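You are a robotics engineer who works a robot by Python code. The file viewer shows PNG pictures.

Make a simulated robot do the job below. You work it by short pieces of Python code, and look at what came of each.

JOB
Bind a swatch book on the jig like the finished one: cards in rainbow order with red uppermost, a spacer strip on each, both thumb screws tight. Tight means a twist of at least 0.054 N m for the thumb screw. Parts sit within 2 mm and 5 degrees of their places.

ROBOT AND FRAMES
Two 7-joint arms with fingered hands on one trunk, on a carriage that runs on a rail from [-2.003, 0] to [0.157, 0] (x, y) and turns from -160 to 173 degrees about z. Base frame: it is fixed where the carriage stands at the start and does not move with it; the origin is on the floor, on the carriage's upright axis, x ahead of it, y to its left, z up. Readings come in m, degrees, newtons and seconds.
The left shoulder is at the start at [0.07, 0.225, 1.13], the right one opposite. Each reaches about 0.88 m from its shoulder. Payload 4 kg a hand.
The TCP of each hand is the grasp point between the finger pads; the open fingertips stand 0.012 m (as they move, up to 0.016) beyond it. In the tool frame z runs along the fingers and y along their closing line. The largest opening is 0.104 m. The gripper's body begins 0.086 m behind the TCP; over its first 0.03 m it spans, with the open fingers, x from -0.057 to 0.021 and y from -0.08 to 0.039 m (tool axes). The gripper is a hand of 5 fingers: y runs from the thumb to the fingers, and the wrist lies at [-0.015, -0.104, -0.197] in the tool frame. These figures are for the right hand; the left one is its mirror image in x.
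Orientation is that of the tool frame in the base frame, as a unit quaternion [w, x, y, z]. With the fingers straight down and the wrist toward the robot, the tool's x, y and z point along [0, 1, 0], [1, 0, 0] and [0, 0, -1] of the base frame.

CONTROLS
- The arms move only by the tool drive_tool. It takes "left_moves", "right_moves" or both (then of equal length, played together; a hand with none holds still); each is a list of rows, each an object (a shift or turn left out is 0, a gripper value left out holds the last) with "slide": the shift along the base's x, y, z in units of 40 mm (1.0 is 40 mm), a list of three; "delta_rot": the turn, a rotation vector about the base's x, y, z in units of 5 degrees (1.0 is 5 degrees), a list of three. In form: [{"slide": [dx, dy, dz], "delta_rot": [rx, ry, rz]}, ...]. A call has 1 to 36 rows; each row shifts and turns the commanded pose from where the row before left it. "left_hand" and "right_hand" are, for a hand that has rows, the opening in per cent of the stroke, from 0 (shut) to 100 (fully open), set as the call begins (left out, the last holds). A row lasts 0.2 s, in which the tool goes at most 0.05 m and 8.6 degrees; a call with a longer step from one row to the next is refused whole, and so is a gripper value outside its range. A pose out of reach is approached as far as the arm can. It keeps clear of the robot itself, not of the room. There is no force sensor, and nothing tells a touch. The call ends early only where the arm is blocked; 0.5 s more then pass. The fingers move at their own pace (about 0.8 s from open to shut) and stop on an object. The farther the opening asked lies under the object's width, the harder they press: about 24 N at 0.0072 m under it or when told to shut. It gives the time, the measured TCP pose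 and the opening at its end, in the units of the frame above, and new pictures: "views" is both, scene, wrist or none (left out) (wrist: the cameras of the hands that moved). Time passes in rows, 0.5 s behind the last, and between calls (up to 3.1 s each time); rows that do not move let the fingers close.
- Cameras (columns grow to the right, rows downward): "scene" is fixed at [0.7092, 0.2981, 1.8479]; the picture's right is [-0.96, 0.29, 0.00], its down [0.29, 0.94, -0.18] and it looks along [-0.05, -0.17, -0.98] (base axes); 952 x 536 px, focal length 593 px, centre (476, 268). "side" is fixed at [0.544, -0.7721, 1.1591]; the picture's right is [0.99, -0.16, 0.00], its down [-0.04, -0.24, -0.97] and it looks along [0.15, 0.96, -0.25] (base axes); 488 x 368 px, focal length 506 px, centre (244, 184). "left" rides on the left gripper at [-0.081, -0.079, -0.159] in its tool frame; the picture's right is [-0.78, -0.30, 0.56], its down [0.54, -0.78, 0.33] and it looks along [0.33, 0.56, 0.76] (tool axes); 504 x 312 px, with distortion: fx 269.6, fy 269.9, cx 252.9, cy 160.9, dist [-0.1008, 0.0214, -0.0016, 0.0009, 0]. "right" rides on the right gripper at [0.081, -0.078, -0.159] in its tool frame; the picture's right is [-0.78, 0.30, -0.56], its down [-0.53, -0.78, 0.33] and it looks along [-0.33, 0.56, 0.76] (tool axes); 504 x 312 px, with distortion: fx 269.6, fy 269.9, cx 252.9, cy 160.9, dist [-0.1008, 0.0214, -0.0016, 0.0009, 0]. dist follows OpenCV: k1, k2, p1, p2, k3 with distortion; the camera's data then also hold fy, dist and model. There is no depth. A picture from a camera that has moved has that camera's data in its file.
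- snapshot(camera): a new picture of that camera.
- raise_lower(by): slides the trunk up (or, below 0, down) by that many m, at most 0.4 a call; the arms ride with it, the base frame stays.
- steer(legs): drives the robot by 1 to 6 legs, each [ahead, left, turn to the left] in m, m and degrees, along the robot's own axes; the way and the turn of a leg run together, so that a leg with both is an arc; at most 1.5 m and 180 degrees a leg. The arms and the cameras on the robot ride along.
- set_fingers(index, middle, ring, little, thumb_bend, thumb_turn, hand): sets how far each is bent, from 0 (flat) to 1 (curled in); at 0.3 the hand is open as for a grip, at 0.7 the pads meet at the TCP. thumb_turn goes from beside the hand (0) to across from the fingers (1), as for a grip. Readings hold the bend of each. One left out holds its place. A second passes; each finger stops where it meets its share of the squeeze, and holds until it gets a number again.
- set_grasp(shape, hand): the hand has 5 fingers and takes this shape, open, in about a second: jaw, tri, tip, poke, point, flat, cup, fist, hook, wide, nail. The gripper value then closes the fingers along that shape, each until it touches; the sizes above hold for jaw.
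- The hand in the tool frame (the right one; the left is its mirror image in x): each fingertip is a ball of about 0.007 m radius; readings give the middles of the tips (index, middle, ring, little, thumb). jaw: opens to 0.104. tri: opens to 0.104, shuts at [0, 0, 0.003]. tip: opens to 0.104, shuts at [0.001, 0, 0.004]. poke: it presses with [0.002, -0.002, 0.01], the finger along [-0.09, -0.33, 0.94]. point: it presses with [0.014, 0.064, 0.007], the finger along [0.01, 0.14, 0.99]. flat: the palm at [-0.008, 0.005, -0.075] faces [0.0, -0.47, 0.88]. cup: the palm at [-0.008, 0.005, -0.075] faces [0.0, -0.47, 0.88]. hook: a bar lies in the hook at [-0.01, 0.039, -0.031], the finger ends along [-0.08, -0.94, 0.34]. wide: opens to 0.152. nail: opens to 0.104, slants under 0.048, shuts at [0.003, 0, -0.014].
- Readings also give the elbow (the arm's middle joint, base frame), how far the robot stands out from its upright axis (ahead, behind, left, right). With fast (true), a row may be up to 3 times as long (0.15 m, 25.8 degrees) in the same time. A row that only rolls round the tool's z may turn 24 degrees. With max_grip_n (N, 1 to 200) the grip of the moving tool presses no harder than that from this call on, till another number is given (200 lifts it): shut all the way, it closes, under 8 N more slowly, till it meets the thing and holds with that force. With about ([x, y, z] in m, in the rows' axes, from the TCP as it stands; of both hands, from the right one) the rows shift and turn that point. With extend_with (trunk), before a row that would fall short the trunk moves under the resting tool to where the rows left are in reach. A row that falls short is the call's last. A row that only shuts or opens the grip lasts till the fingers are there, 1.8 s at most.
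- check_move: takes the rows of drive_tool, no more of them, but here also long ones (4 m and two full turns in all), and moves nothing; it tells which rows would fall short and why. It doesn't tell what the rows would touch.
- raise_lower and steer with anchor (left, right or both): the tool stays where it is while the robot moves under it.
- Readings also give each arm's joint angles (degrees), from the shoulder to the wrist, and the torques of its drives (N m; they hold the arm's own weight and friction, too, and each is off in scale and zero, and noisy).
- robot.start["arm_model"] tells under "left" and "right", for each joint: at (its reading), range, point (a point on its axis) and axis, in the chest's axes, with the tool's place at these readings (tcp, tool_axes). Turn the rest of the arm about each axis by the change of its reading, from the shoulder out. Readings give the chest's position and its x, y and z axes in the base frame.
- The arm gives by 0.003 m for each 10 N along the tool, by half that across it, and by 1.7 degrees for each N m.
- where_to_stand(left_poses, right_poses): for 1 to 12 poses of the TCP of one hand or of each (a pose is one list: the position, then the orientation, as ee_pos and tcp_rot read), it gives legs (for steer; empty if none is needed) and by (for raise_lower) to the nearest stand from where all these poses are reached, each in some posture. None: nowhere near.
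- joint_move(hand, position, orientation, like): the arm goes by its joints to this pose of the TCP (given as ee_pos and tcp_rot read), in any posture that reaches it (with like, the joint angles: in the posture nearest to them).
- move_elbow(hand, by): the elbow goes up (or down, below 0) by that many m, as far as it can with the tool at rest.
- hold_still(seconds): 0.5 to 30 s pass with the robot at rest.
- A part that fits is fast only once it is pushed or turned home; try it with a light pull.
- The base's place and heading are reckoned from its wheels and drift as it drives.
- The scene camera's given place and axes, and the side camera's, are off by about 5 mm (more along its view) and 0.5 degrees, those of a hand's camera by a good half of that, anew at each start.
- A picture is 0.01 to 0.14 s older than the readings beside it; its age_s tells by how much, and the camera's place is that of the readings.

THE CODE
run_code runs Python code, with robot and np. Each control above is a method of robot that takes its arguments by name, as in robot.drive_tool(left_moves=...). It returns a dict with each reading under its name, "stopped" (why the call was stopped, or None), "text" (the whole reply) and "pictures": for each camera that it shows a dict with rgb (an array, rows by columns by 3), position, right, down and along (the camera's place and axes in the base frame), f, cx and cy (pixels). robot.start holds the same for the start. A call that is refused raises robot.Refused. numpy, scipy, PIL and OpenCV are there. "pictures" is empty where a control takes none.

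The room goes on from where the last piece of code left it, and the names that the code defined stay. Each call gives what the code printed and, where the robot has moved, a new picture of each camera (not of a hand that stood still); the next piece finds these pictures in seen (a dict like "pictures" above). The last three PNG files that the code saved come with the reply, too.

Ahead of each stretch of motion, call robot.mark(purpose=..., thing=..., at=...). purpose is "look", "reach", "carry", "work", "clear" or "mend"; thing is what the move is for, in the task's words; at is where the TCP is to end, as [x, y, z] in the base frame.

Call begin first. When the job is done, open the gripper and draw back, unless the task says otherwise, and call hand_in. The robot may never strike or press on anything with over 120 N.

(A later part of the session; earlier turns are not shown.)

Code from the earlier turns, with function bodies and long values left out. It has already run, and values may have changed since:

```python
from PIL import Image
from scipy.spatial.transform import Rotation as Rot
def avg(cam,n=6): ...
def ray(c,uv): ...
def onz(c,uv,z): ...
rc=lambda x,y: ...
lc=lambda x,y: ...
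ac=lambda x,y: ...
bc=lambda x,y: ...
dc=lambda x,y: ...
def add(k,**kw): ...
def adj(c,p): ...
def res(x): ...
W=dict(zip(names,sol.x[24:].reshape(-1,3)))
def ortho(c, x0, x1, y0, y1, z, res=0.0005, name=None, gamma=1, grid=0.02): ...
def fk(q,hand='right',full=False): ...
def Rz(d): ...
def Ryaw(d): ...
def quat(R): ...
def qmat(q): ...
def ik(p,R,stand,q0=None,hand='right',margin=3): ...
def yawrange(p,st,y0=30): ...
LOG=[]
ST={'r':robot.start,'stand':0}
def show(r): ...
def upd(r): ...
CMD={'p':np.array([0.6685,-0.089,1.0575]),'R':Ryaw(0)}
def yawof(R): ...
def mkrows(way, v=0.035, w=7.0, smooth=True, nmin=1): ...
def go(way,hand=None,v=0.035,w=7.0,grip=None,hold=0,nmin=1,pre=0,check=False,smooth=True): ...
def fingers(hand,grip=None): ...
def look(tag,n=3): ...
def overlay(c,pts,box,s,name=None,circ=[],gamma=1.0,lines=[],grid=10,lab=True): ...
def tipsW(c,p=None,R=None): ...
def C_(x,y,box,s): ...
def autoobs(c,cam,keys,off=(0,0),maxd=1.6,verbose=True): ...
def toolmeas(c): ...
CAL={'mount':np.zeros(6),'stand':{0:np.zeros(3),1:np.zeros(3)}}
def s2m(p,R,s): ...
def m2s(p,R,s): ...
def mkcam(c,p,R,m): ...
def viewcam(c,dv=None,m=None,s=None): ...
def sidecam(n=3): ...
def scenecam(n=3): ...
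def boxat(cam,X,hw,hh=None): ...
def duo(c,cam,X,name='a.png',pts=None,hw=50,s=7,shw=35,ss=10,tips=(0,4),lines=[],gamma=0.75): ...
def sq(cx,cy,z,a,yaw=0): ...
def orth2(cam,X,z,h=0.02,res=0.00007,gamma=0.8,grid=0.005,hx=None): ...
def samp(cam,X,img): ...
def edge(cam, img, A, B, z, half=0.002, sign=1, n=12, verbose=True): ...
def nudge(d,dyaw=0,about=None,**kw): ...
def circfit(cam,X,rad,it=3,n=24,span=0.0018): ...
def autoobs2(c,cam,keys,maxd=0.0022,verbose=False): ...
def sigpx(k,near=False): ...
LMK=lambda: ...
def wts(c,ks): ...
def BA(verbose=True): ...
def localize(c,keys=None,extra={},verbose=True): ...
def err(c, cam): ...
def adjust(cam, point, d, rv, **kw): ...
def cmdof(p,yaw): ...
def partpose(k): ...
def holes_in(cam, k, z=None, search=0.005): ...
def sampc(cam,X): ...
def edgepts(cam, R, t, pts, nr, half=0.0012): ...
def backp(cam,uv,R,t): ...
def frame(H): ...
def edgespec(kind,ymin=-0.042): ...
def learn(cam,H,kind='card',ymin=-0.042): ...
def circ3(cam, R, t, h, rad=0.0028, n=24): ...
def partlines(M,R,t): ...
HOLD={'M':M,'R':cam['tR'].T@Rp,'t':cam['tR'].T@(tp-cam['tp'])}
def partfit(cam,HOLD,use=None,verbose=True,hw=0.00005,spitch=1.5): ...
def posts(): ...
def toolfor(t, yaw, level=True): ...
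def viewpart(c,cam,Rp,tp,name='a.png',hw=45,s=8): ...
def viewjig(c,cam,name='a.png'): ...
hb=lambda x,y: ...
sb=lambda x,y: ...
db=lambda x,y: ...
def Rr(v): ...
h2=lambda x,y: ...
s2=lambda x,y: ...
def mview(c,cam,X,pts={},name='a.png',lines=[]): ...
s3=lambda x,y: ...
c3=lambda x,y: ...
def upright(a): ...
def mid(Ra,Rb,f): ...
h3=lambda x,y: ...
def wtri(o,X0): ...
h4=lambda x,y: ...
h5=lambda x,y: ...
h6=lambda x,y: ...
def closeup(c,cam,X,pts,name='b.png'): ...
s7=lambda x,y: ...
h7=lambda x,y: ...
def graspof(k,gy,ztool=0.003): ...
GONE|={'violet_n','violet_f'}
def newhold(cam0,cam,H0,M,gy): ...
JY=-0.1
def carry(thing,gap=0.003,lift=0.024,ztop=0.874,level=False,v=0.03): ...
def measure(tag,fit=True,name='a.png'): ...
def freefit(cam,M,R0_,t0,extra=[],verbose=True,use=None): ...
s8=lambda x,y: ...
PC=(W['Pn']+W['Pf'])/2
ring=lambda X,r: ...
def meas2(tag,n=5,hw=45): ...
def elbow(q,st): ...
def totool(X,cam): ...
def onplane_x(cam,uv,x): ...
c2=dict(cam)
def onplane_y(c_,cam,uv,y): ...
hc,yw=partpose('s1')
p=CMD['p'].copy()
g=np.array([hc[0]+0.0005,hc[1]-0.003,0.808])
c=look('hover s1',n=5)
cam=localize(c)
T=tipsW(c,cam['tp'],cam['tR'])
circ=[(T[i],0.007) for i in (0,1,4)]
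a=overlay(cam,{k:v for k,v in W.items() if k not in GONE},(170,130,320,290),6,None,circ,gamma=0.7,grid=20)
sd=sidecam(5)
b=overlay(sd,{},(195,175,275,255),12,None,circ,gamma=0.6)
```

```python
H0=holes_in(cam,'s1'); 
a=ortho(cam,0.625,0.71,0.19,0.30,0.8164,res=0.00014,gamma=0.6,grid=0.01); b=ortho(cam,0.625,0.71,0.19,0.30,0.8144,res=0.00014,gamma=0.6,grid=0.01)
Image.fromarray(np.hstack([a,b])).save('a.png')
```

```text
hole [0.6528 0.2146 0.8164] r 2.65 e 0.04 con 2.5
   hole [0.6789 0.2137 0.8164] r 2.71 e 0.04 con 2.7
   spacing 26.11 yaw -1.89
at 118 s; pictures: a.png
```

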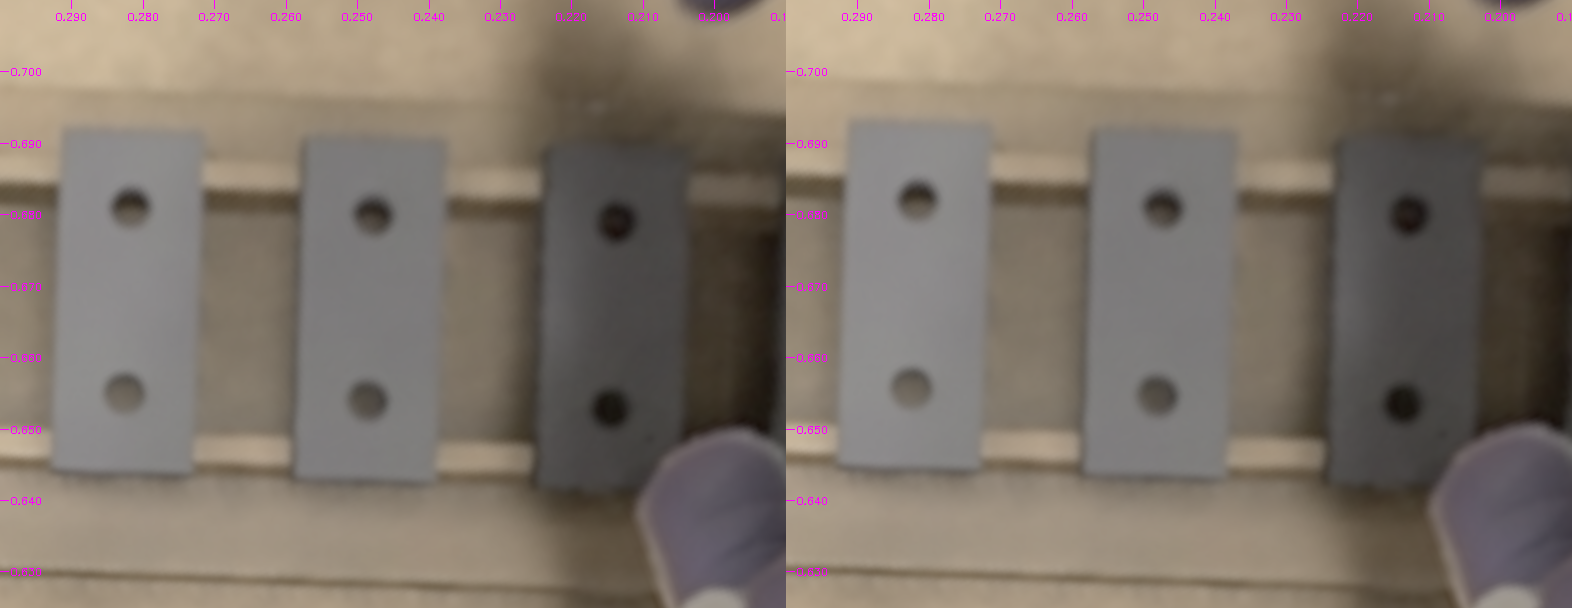

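```python
cam0=cam; hc=H0.mean(0)
Ms={'holes':(H0-hc)@frame(H0)[0],'edges':{}}
xs=np.linspace(-0.016,0.018,12)
Ms['edges']={'left':(np.c_[xs,0*xs+0.0102,0*xs],1),'right':(np.c_[xs[3:],0*xs[3:]-0.010,0*xs[3:]],1)}
tgt=np.array([hc[0]+0.0006,hc[1]-0.001,0.8070])
go((CMD['p']+(tgt-cam['tp']),CMD['R']),hand=53,nmin=4)
print(ST['r']['right_fingertips'],ST['r']['right_bend'])
c=look('at s1',n=5); cam=localize(c); print(1000*(cam['tp']-tgt))
def viewgrip(c,cam,X,name='a.png',L=[]):
    T=tipsW(c,cam['tp'],cam['tR']); circ=[(T[i],0.007) for i in (0,4)]
    a=overlay(cam,{},(205,145,305,285),7,None,circ,gamma=0.55,grid=20,lines=L)
    sd=sidecam(5); b=overlay(sd,{},boxat(sd,X,35),14,None,circ,gamma=0.6,lines=L)
    Image.fromarray(np.hstack([a,b])).save(name)
viewgrip(c,cam,hc)
```

```text
t 119.3 stop None p [0.6672 0.2127 0.8058] yaw -1.62 tilt 0.00 0.16 w 0.0548 q [60.8, 35.8, -92.9, 103.0, 28.5, -93.1, 117.7] chest [0.1569, 0.0005, 1.2294]
   rows 4 meas-cmd mm [ 0.4355  0.6651 -0.2866]
[[-0.0005, 0.0347, -0.0082], [-0.0092, -0.0034, -0.0471], [-0.0252, -0.0067, -0.0547], [-0.0366, -0.0082, -0.0627], [0.0003, -0.0359, -0.0103]] [0.54, 0.93, 0.95, 0.96, 0.38, 1.0]
look 52 at s1
 loc at s1 blue_f blue_n red_f red_n s1_f s1_n s2_f s2_n s3_f s3_n s4_f s4_n s5_f s5_n s6_f rms 0.10
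   tcp(map) [0.667  0.2128 0.8067] true-cmd [0.3 0.9 0.6] [0.16 0.02 0.2 ]
[ 0.5281 -0.3479 -0.2726]
at 119 s; pictures: scene, right, side, a.png
```

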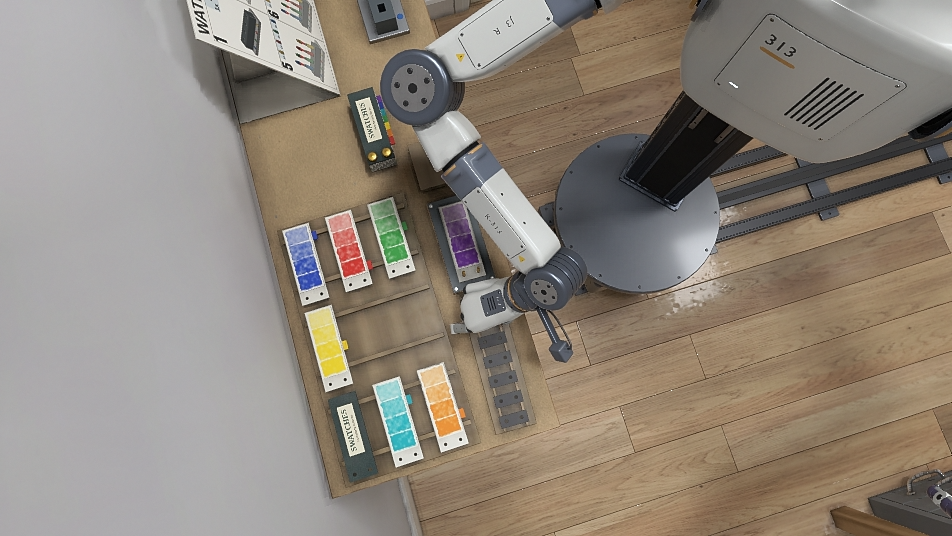

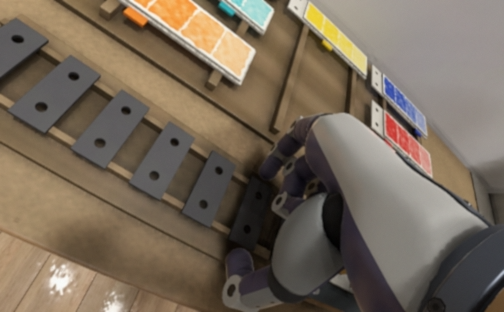

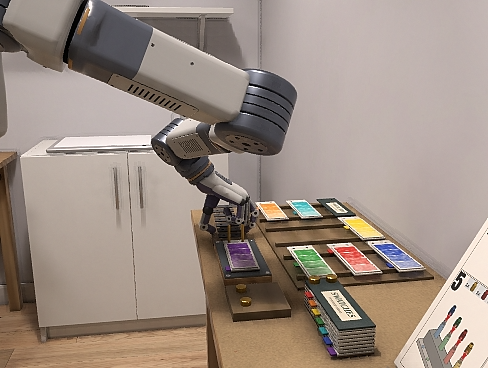

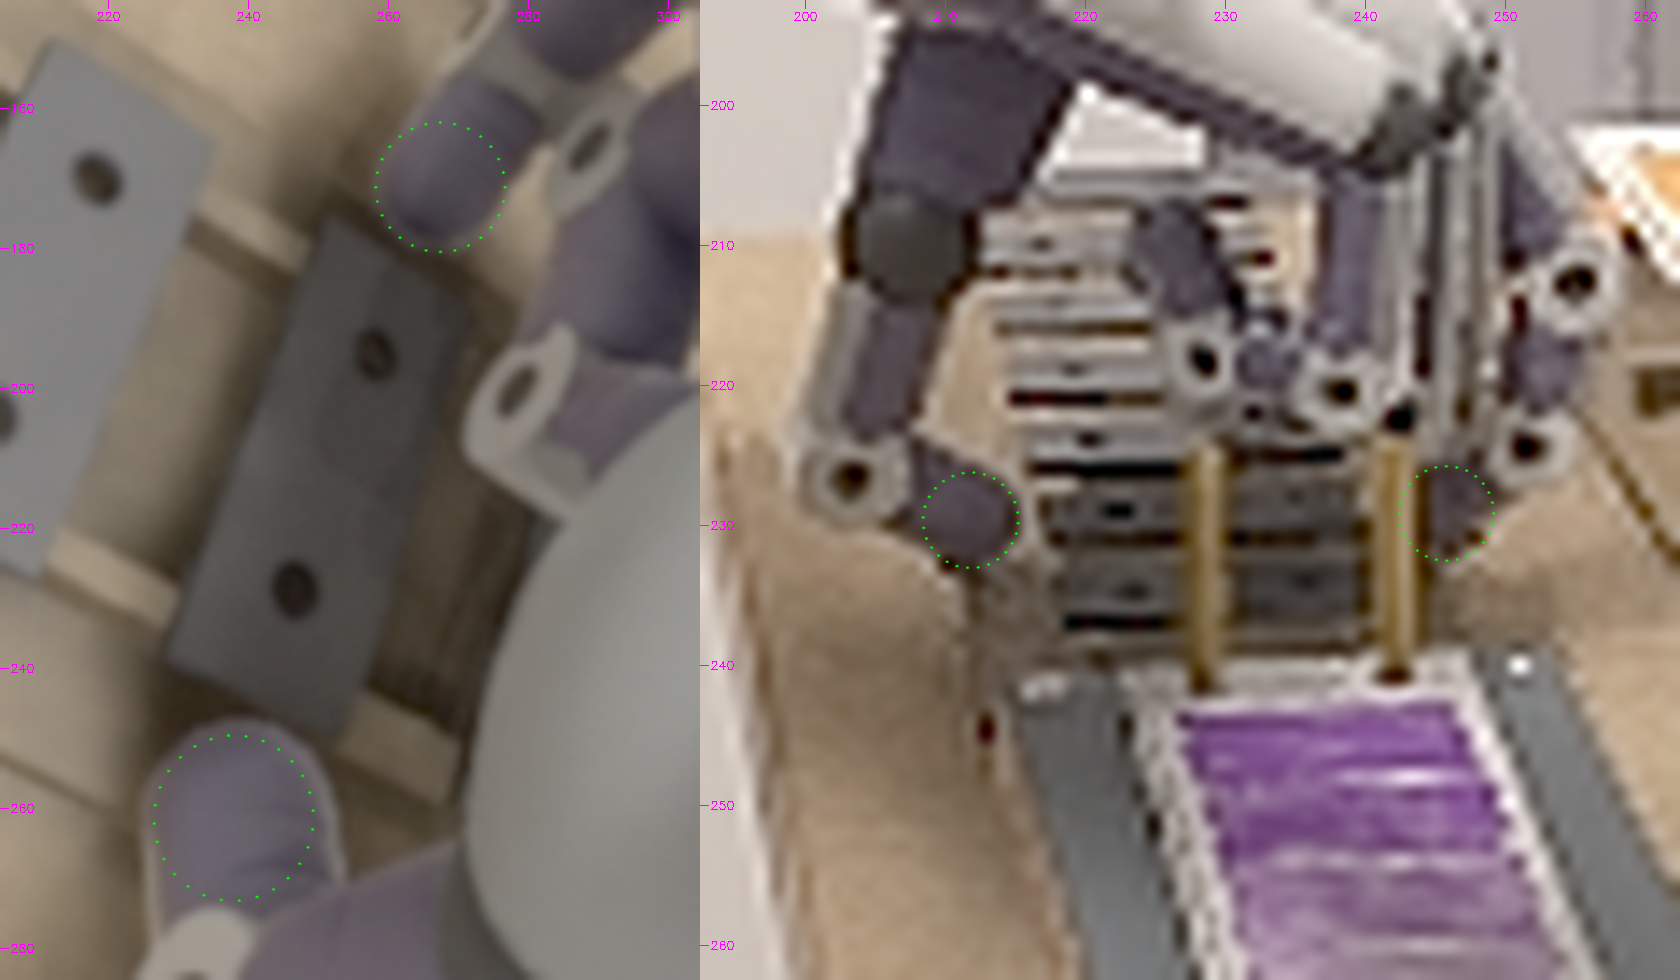

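```python
fingers(0,5)
c=look('s1 gripped',n=5); cam=localize(c,keys=[k for k in LMK() if not k.startswith('s1')]); H1=holes_in(cam,H0)
viewgrip(c,cam,hc)
```

```text
t 120.6 stop None p [0.6671 0.2129 0.8063] yaw -1.62 tilt -0.08 0.24 w 0.042 q [60.9, 35.7, -92.9, 103.1, 28.5, -93.2, 117.7] chest [0.1569, 0.0003, 1.2294]
   tips [[0.0015, 0.0291, -0.0149], [-0.0086, -0.0032, -0.0517], [-0.0251, -0.0071, -0.059], [-0.0363, -0.0087, -0.0652], [0.0007, -0.0291, -0.0152]] [0.63, 0.95, 0.98, 0.99, 0.42, 1.0]
look 53 s1 gripped
 loc s1 gripped blue_f blue_n red_f red_n s2_f s2_n s3_f s3_n s4_f s4_n s5_f s5_n s6_f yellow_n rms 0.09
   tcp(map) [0.6669 0.2131 0.8071] true-cmd [0.1 1.2 1.1] [0.19 0.   0.19]
   hole [0.6544 0.2146 0.8164] r 2.72 e 0.03 con 2.2
   hole [0.6805 0.2138 0.8164] r 2.73 e 0.12 con 1.2
   spacing 26.15 yaw -1.69
at 121 s; pictures: scene, right, side, a.png
```

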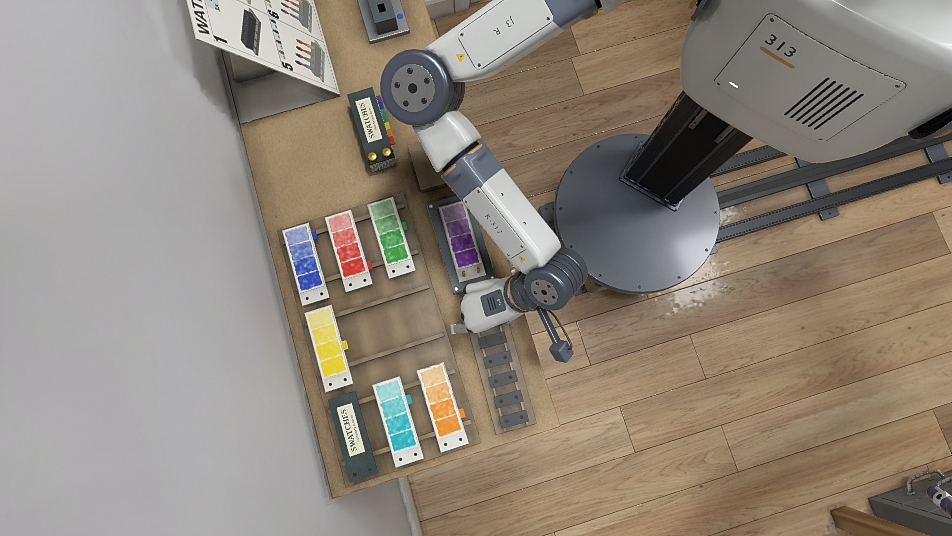

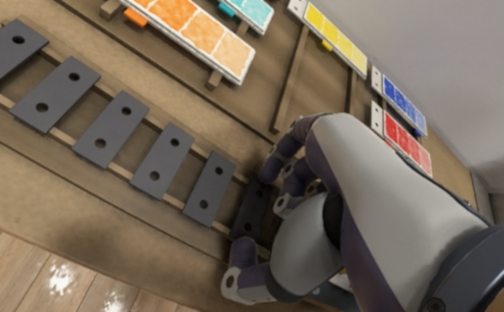

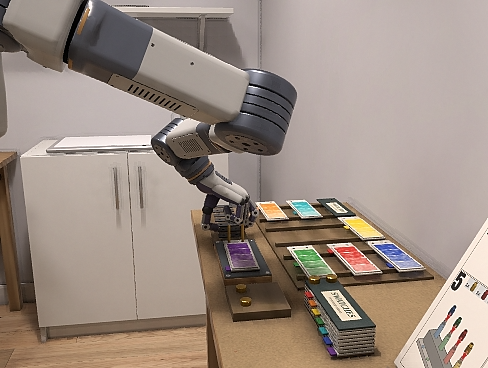

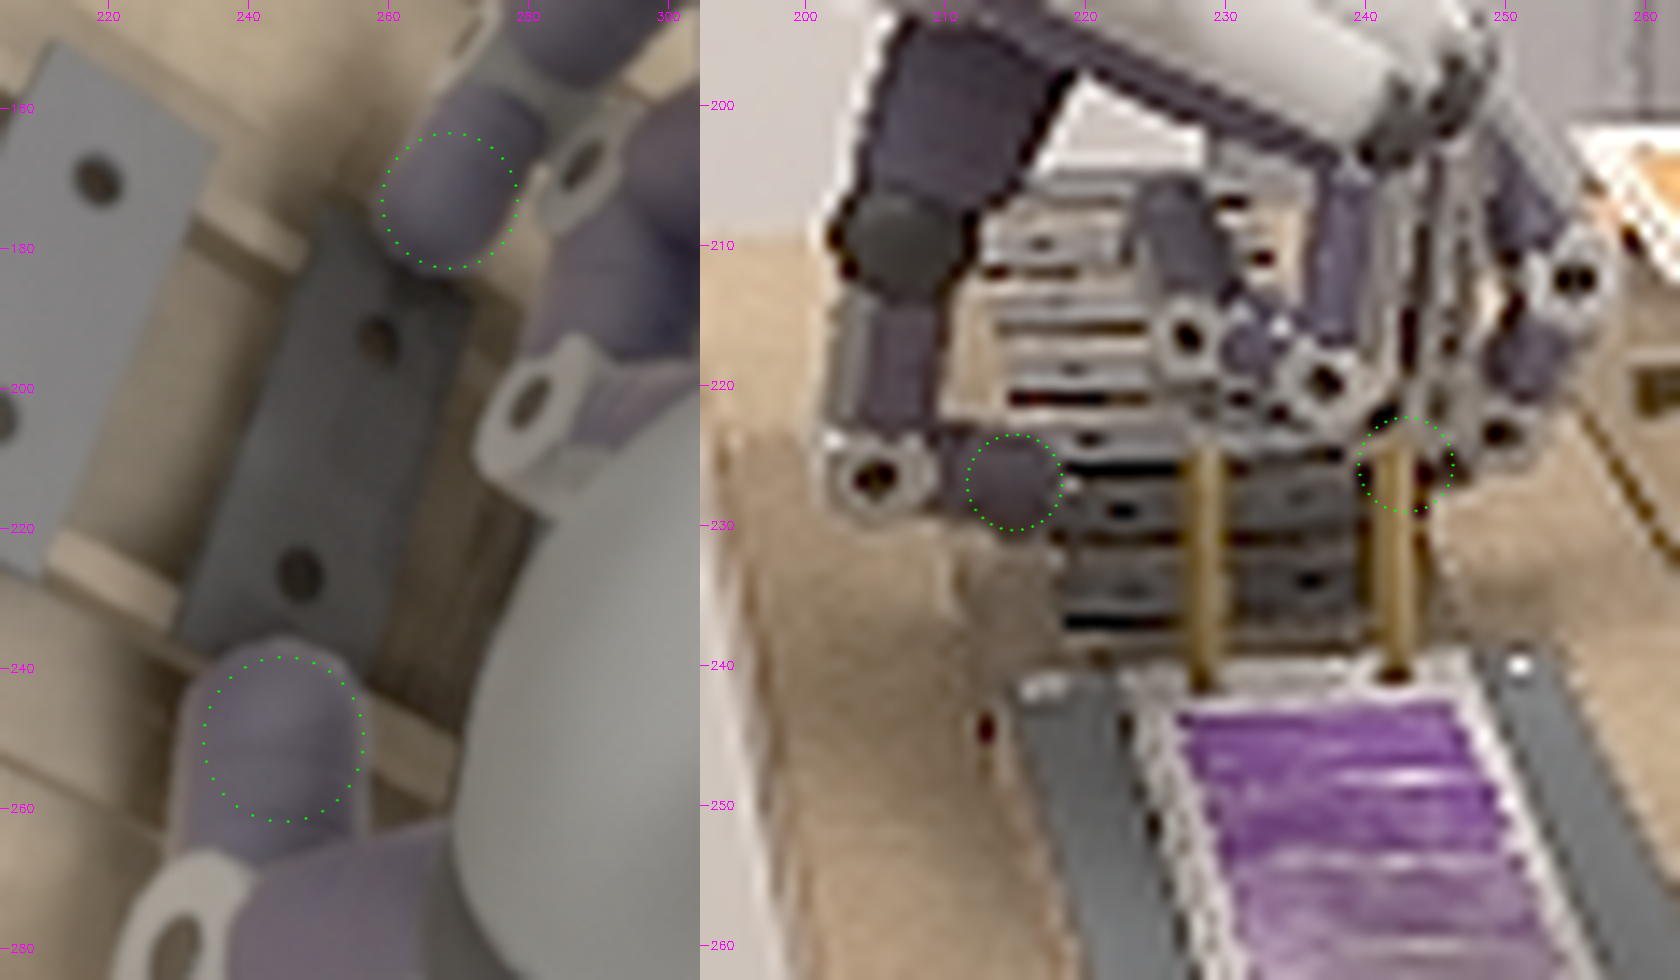

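```python
R1_,t1_=frame(H1); HOLD.clear(); HOLD.update(M=Ms,R=cam['tR'].T@R1_,t=cam['tR'].T@(t1_-cam['tp']),th=0.002); print(HOLD['t'])
GONE|={'s1_n','s1_f'} if isinstance(GONE,set) else None
BIAS=np.array([-0.0003,0.0009,0.0007])
pt,Rt=toolfor(PC+[0,0,0.002+0.003],JY,False); pc,Rc=m2s(pt,Rt,CAL['stand'][ST['stand']]); pc=pc-BIAS
robot.mark(purpose='carry',thing='spacer strip',at=[float(x) for x in pc])
p=CMD['p'].copy(); go((p+[0,0,0.020],CMD['R']),v=0.008,smooth=False)
print(ST['r']['right_fingertips'])
if ST['r']['right_width']>0.036:
    go([(p+[0,-0.012,0.042],Rc),(pc+[0,0.02,0.009],Rc),(pc,Rc)],v=0.022)
    print(ST['r']['right_fingertips'])
c=look('s1 over posts',n=6); cam=localize(c)
Rp,tp=cam['tR']@HOLD['R'],cam['tp']+cam['tR']@HOLD['t']; print('as held',np.round(1000*(tp-PC),2),np.round(Rot.from_matrix(Rp).as_rotvec(degrees=True),2))
sbox=np.array([[-0.024,0.01,0],[0.024,0.01,0],[0.024,-0.01,0],[-0.024,-0.01,0],[-0.024,0.01,0]])
viewgrip(c,cam,tp,L=[sbox@Rp.T+tp]+[ring(Rp@h+tp,0.0028) for h in Ms['holes']])
```

```text
[ 0.0012  0.0006 -0.0093]
t 121.8 stop None p [0.666  0.2125 0.8272] yaw -1.62 tilt 0.08 0.24 w 0.0421 q [63.2, 36.4, -92.8, 105.4, 30.7, -94.9, 117.6] chest [0.1565, -0.0005, 1.228]
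   rows 3 meas-cmd mm [-0.7645  0.4651  1.1134]
[[0.0016, 0.0294, -0.0131], [-0.009, -0.0017, -0.0565], [-0.0244, -0.0056, -0.0639], [-0.0376, -0.0058, -0.0691], [0.0007, -0.0291, -0.0152]]
t 123.4 stop None p [0.6653 0.1251 0.8521] yaw 0.16 tilt 0.08 0.24 w 0.0421 q [62.5, 52.0, -93.7, 121.7, 28.4, -94.4, 117.2] chest [0.1571, 0.0002, 1.2302]
   rows 6 meas-cmd mm [-2.5255  0.2164  1.7344]
[[0.0016, 0.0294, -0.0131], [-0.009, -0.0017, -0.0565], [-0.0244, -0.0056, -0.0639], [-0.0376, -0.0058, -0.0691], [0.0007, -0.0291, -0.0152]]
look 54 s1 over posts
 loc s1 over posts blue_f blue_n j_lf j_ln red_f red_n s0_f s0_n s2_f s2_n s3_f s3_n rms 0.07
   tcp(map) [0.6657 0.125  0.8516] true-cmd [-2.1  0.2  1.2] [0.21 0.04 0.13]
as held [-1.82 -0.72  5.55] [0.03 0.03 0.03]
at 123 s; pictures: scene, right, side, a.png
```

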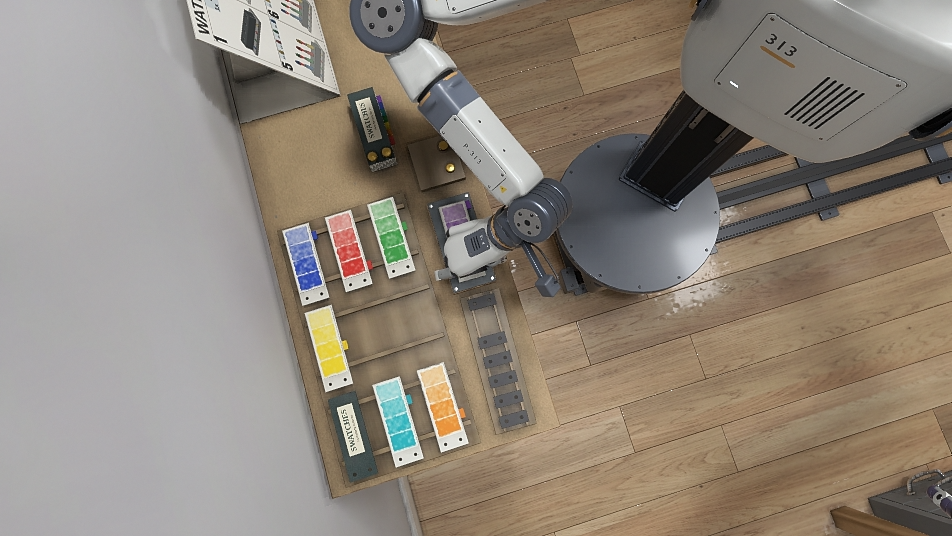

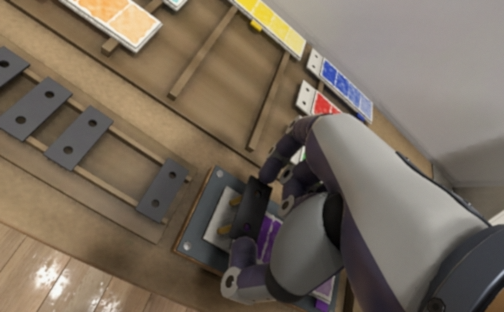

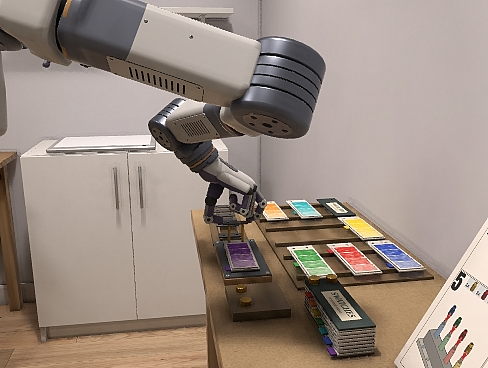

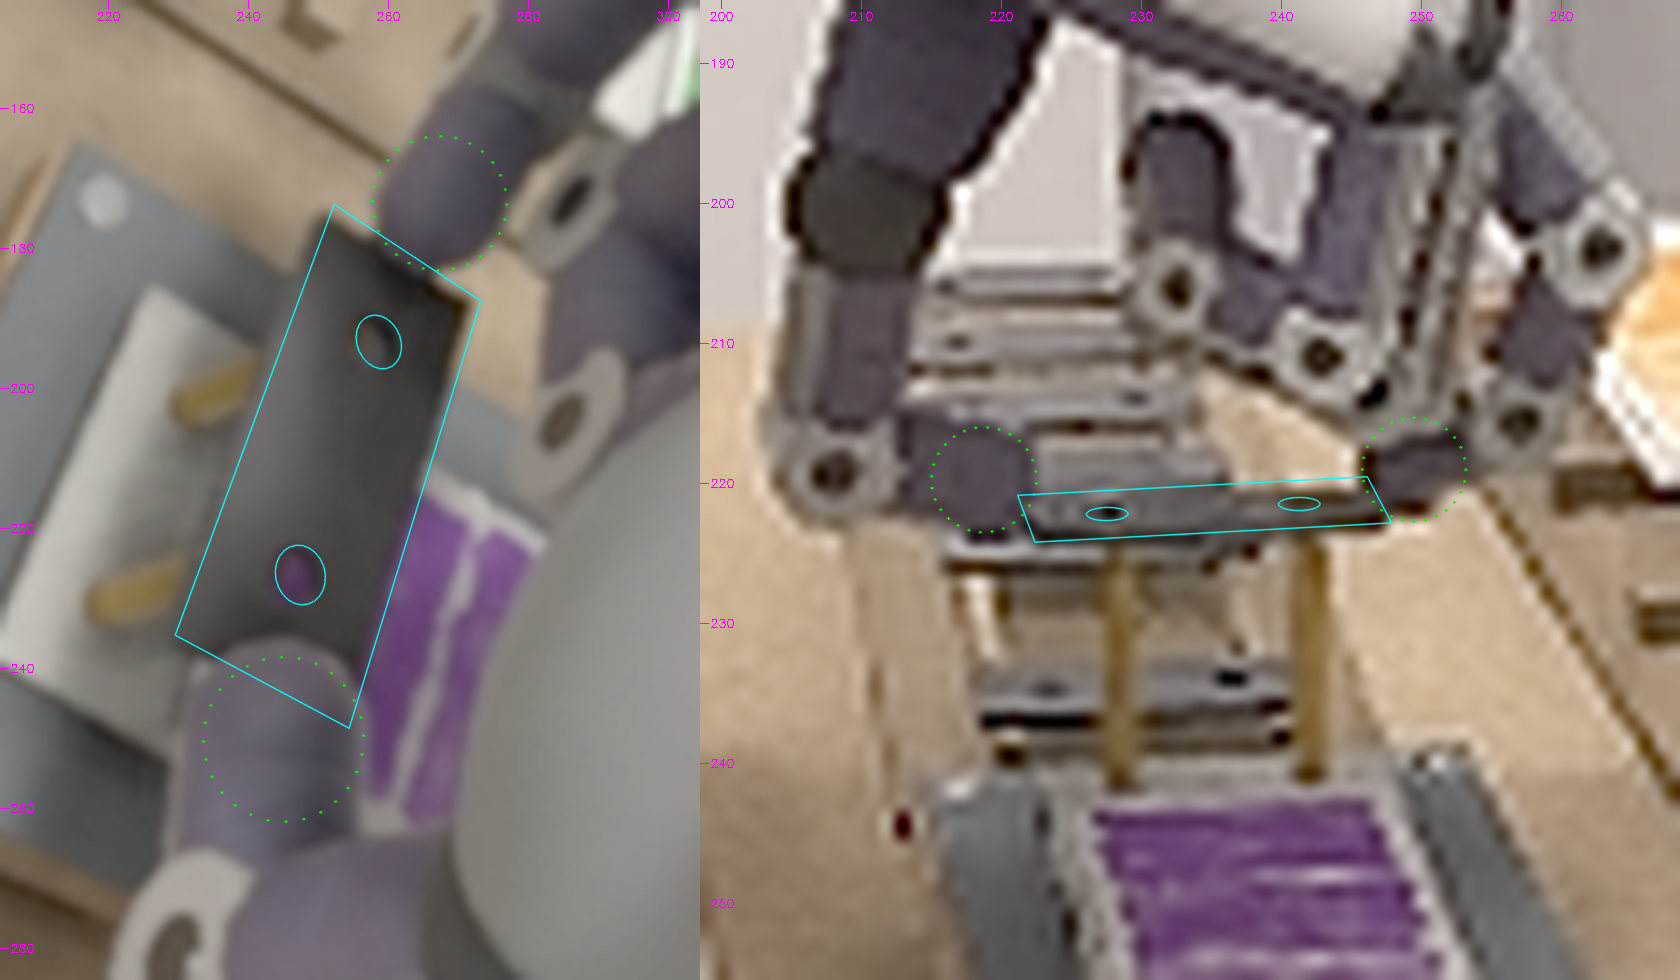

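```python
HOLD['R']=cam['tR'].T@Rr([0,2.0,0])@Rp; HOLD['t']=cam['tR'].T@(tp+[0,0,-0.0009]-cam['tp'])
def meas3(tag,n=5,bx=None):
    c=look(tag,n=n); cam=localize(c)
    Rp,tp=cam['tR']@HOLD['R'],cam['tp']+cam['tR']@HOLD['t']; print('   as held',np.round(1000*(tp-PC),2),np.round(Rot.from_matrix(Rp).as_rotvec(degrees=True),2))
    hs=[circ3(cam,Rp,tp,h) for h in HOLD['M']['holes']]; q=backp(cam,np.array([h[0] for h in hs]),Rp,tp)-HOLD['M']['holes']
    print('   holes seen-held',np.round(1000*q[:,:2],2).tolist(),[('%.2f/%.2f/%.1f'%(h[1]*1000,h[2]*1000,h[3])) for h in hs])
    for k,(pts_,ax) in HOLD['M']['edges'].items():
        nr=np.zeros_like(pts_); nr[:,ax]=1; uv,g=edgepts(cam,Rp,tp,pts_,nr,half=0.0015); e=backp(cam,uv,Rp,tp)[:,ax]-pts_[:,ax]; print('   edge',k,np.round(1000*e,1))
    viewgrip(c,cam,tp,L=[sbox@Rp.T+tp]+[ring(Rp@h+tp,0.0028) for h in HOLD['M']['holes']]); return c,cam,Rp,tp
nudge([0.0006,0,-0.0015],nmin=2)
c,cam,Rp,tp=meas3('s1 near tips')
```

```text
t 124.1 stop None p [0.6682 0.1254 0.8504] yaw 0.16 tilt -0.00 0.16 w 0.0421 q [62.4, 51.9, -93.7, 121.2, 28.4, -94.0, 117.0] chest [0.1571, 0.0001, 1.2302]
   rows 2 meas-cmd mm [-0.2255  0.5164  1.5344]
look 55 s1 near tips
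 loc s1 near tips blue_f blue_n j_lf j_ln red_f red_n s0_f s0_n s2_f s2_n s3_f s3_n rms 0.09
   tcp(map) [0.6678 0.1254 0.8498] true-cmd [-0.7  0.6  0.9] [0.15 0.05 0.1 ]
   as held [ 0.25 -0.36  2.8 ] [-0.03  2.04  0.  ]
   holes seen-held [[-0.23, 0.94], [-0.27, 0.78]] ['2.62/0.37/1.2', '2.50/0.16/0.9']
   edge left [1.4 1.1 0.7 0.2 0.2 0.1 0.1 0.2 0.4 0.2 0.9 0.6]
   edge right [-0.1 -0.1 -0.1 -0.2 -0.2 -0.2 -0.1 -0.1 -0. ]
at 124 s; pictures: scene, side, a.png
```

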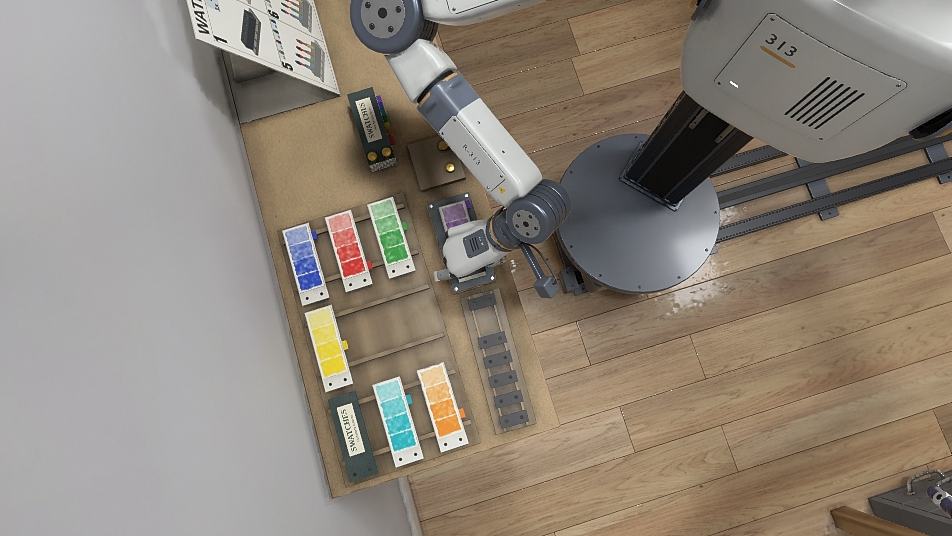

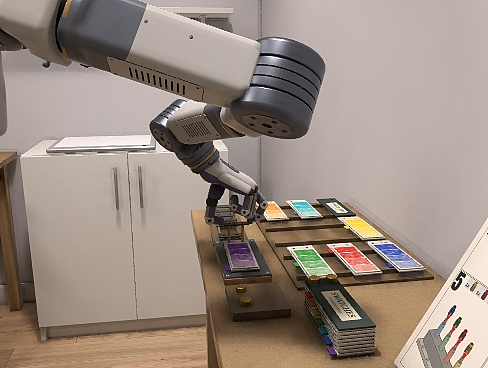

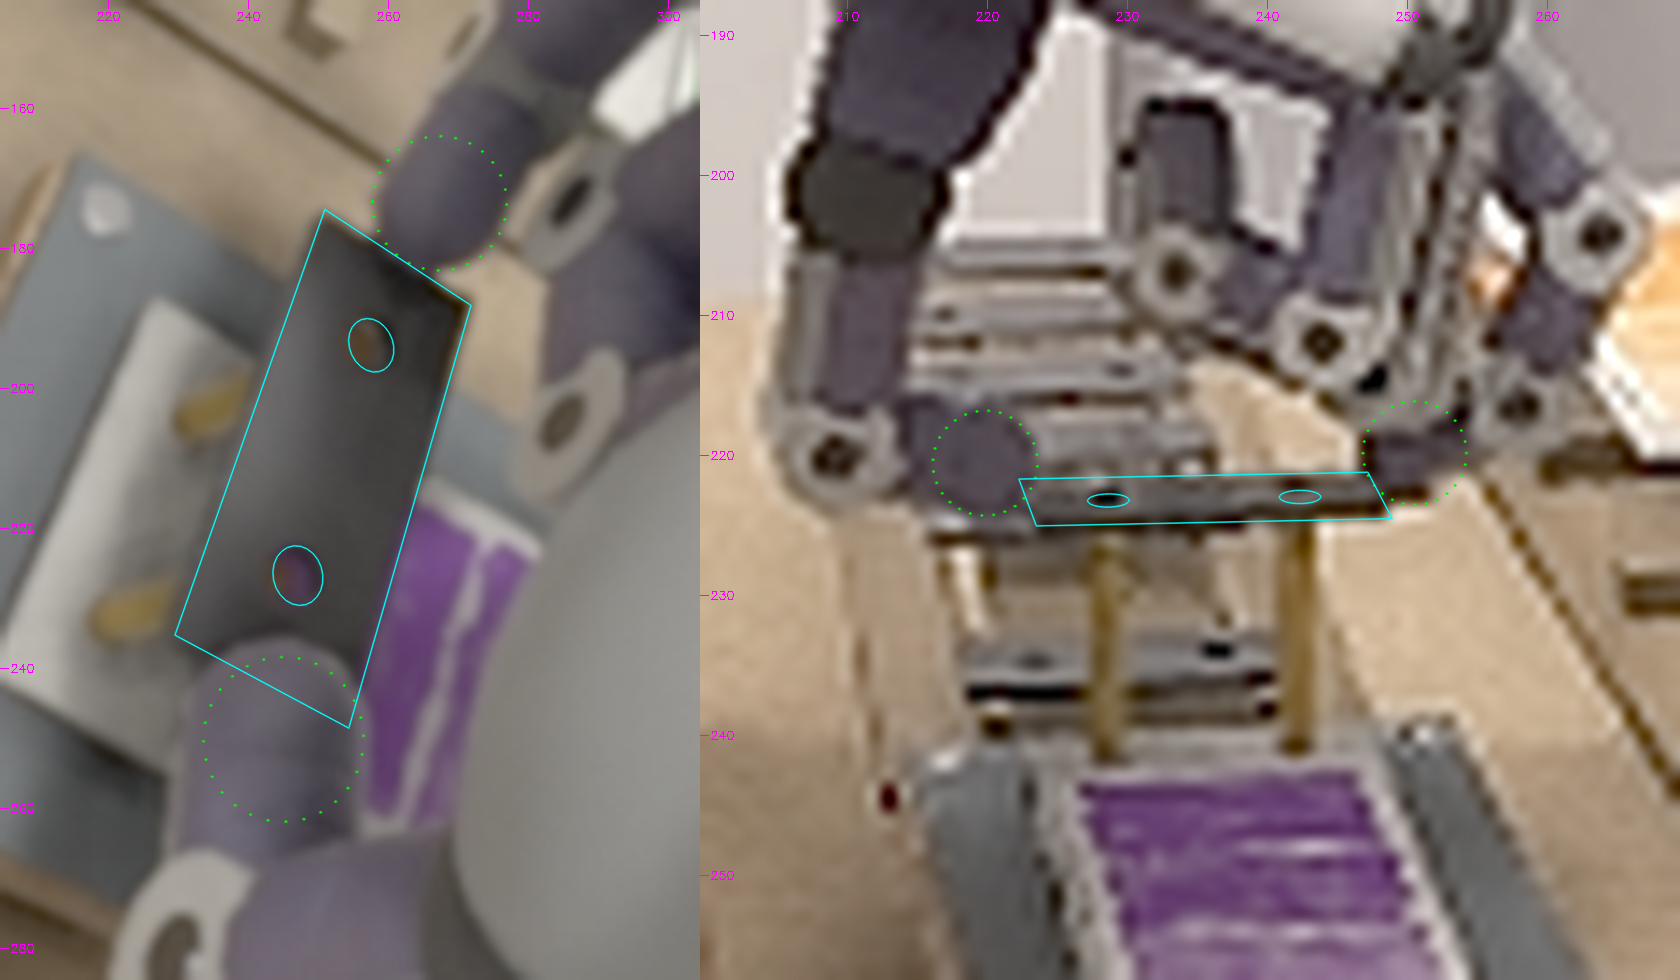

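```python
nudge([-0.0003,0,-0.007],nmin=3)
print(ST['r']['right_fingertips'])
c,cam,Rp,tp=meas3('s1 entered')
```

```text
t 125.0 stop None p [0.6677 0.1254 0.8423] yaw 0.16 tilt 0.16 0.32 w 0.0421 q [61.6, 51.6, -94.0, 120.4, 27.5, -93.3, 117.2] chest [0.1571, 0.0001, 1.2302]
   rows 3 meas-cmd mm [-0.4255  0.5164  0.4344]
[[0.0016, 0.0294, -0.0131], [-0.009, -0.0017, -0.0565], [-0.0244, -0.0056, -0.0639], [-0.0376, -0.0058, -0.0691], [0.0007, -0.0291, -0.0152]]
look 56 s1 entered
 loc s1 entered blue_f blue_n j_lf j_ln red_f red_n s0_f s0_n s2_f s2_n s3_f s3_n rms 0.07
   tcp(map) [0.6677 0.1257 0.8425] true-cmd [-0.4  0.9  0.6] [0.21 0.03 0.12]
   as held [ 0.16 -0.05 -4.51] [0.02 2.02 0.02]
   holes seen-held [[1.68, -1.07], [0.22, 0.35]] ['2.75/0.33/2.6', '2.79/0.47/1.0']
   edge left [ 1.3  1.   1.1  0.7  0.1  0.1  0.7  1.1  0.6  0.3 -0.1  0.3]
   edge right [-0.2 -0.1 -0.2 -0.3 -0.2 -0.3 -0.2 -0.2  0. ]
at 125 s; pictures: scene, right, side, a.png
```

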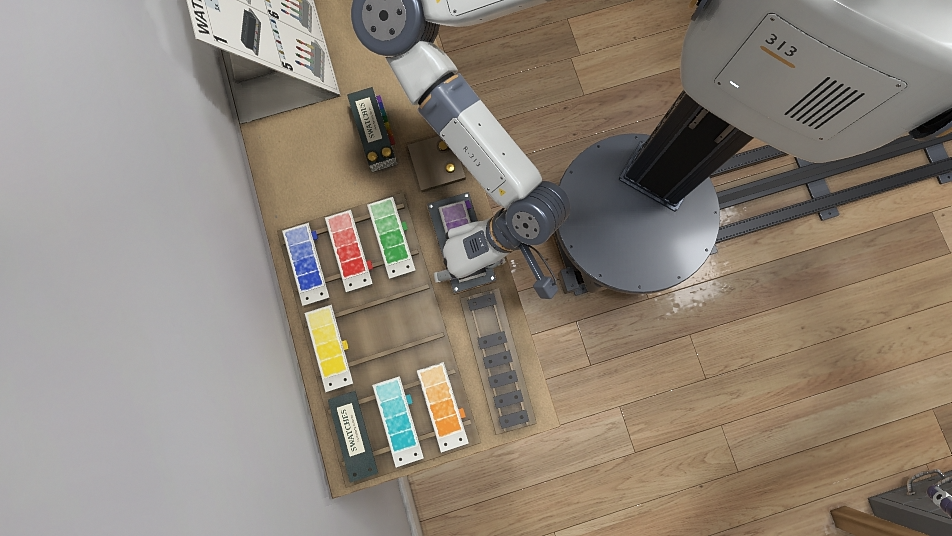

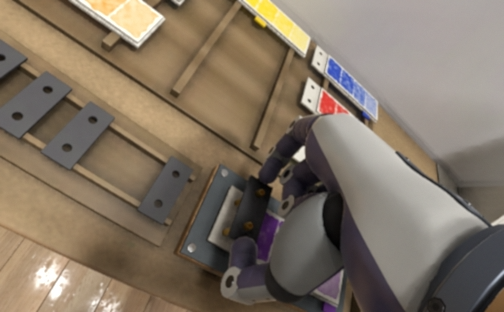

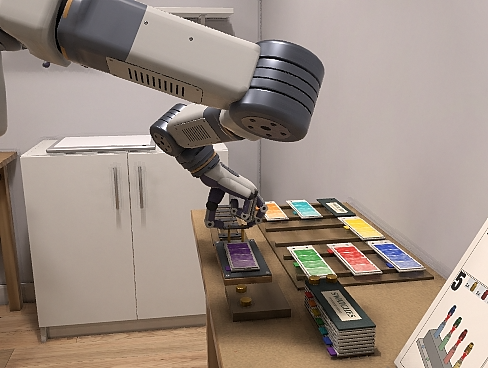

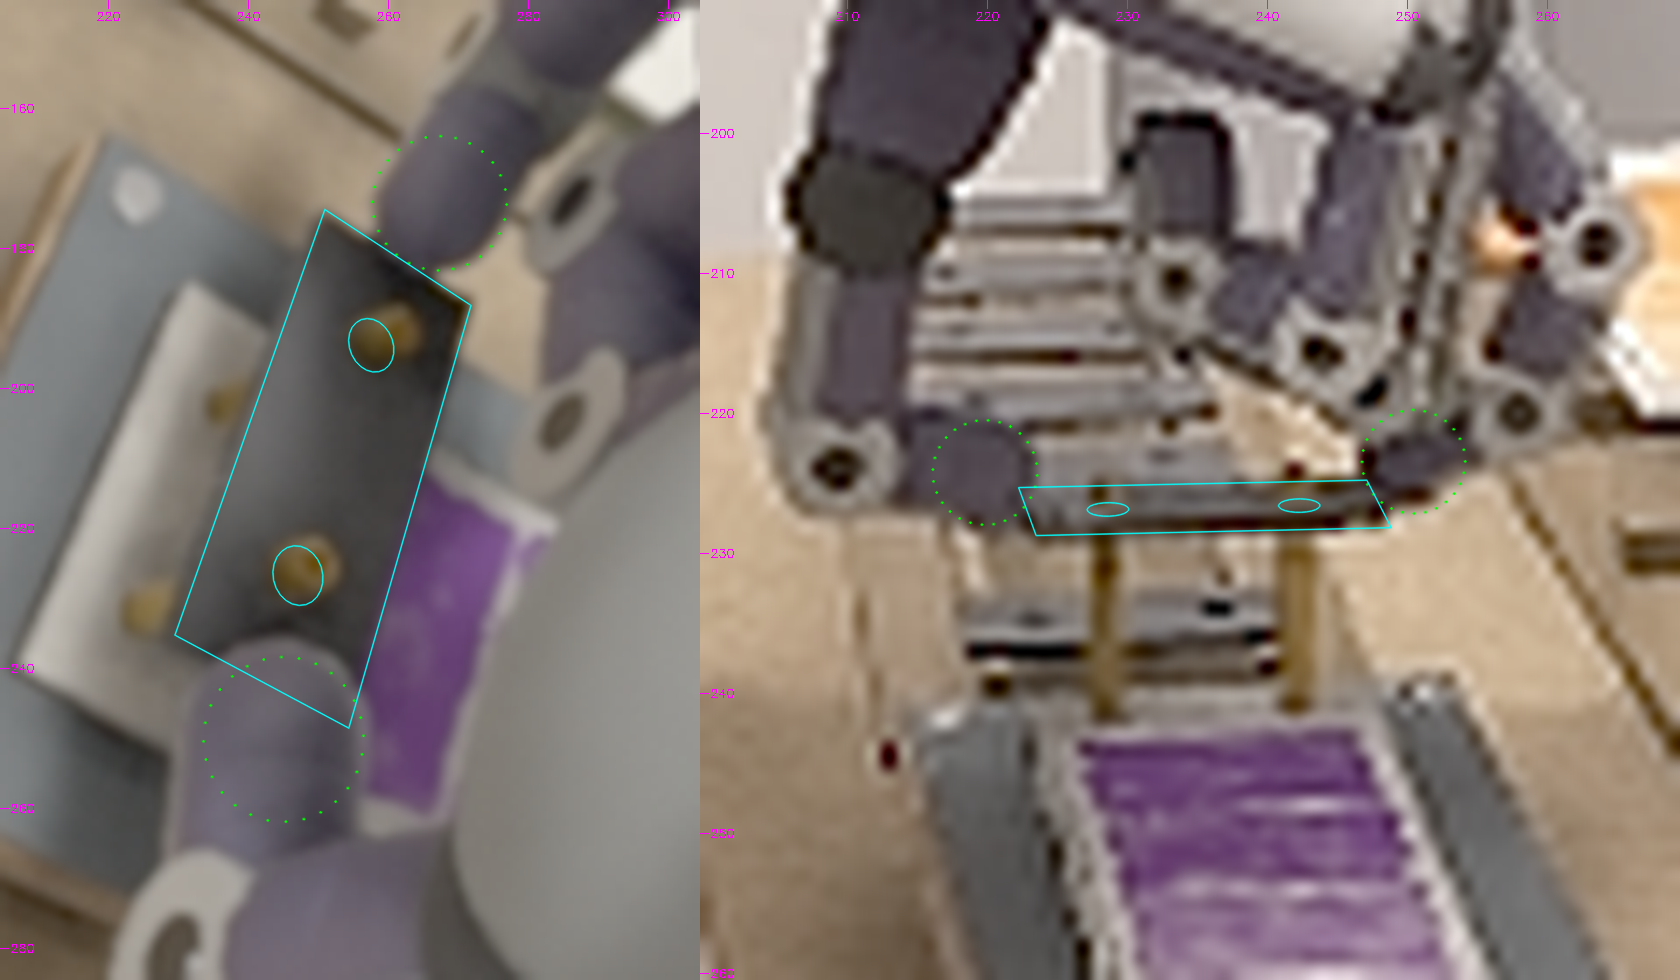

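```python
c49=viewcam(LOG[49]); sd=sidecam(3); sc=scenecam(3)
Image.fromarray(overlay(c49,{},(240,20,330,110),10,None,gamma=0.8)).save('a.png')
Image.fromarray(overlay(sc,{},(180,60,420,536),2,None,gamma=1.0,grid=40)).save('b.png')
for uv in [(260,150),(260,60)]:
    d=ray(sd,np.array([uv],float))[0]; print([np.round(sd['position']+d*(y-sd['position'][1])/d[1],3) for y in (1.2,1.6,2.0)])
for uv in [(285,50),(284,60),(280,78)]:
    print(uv,[np.round(onz(c49,np.array([uv],float),z),3) for z in (0,0.08,0.12)])
hb,yb=partpose('blue'); print(hb,yb)
for z in (0.808,0.86): print(ik([hb[0],hb[1]-0.06,z],Ryaw(0),(0.157,41.6,1.23),ST['r']['right_joint angles']))
```

```text
[array([0.92 , 1.2  , 0.798]), array([0.997, 1.6  , 0.724]), array([1.074, 2.   , 0.65 ])]
[array([0.919, 1.2  , 1.15 ]), array([0.995, 1.6  , 1.147]), array([1.072, 2.   , 1.145])]
(285, 50) [array([[1.03 , 1.799, 0.   ]]), array([[0.995, 1.669, 0.08 ]]), array([[0.978, 1.604, 0.12 ]])]
(284, 60) [array([[1.047, 1.695, 0.   ]]), array([[1.011, 1.573, 0.08 ]]), array([[0.994, 1.512, 0.12 ]])]
(280, 78) [array([[1.061, 1.51 , 0.   ]]), array([[1.024, 1.402, 0.08 ]]), array([[1.006, 1.348, 0.12 ]])]
[0.9396 0.0858 0.8175] 0.9340532665286729
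(array([ 65.2972,  60.481 , -93.2518,  76.5174,  41.2837, -50.7795,  83.3725]), np.float64(2.139622914823425e-05))
(array([ 69.4367,  64.1467, -90.9747,  82.2004,  44.3154, -56.4016,  79.3855]), np.float64(2.1317661505539522e-06))
at 125 s; pictures: a.png, b.png
```

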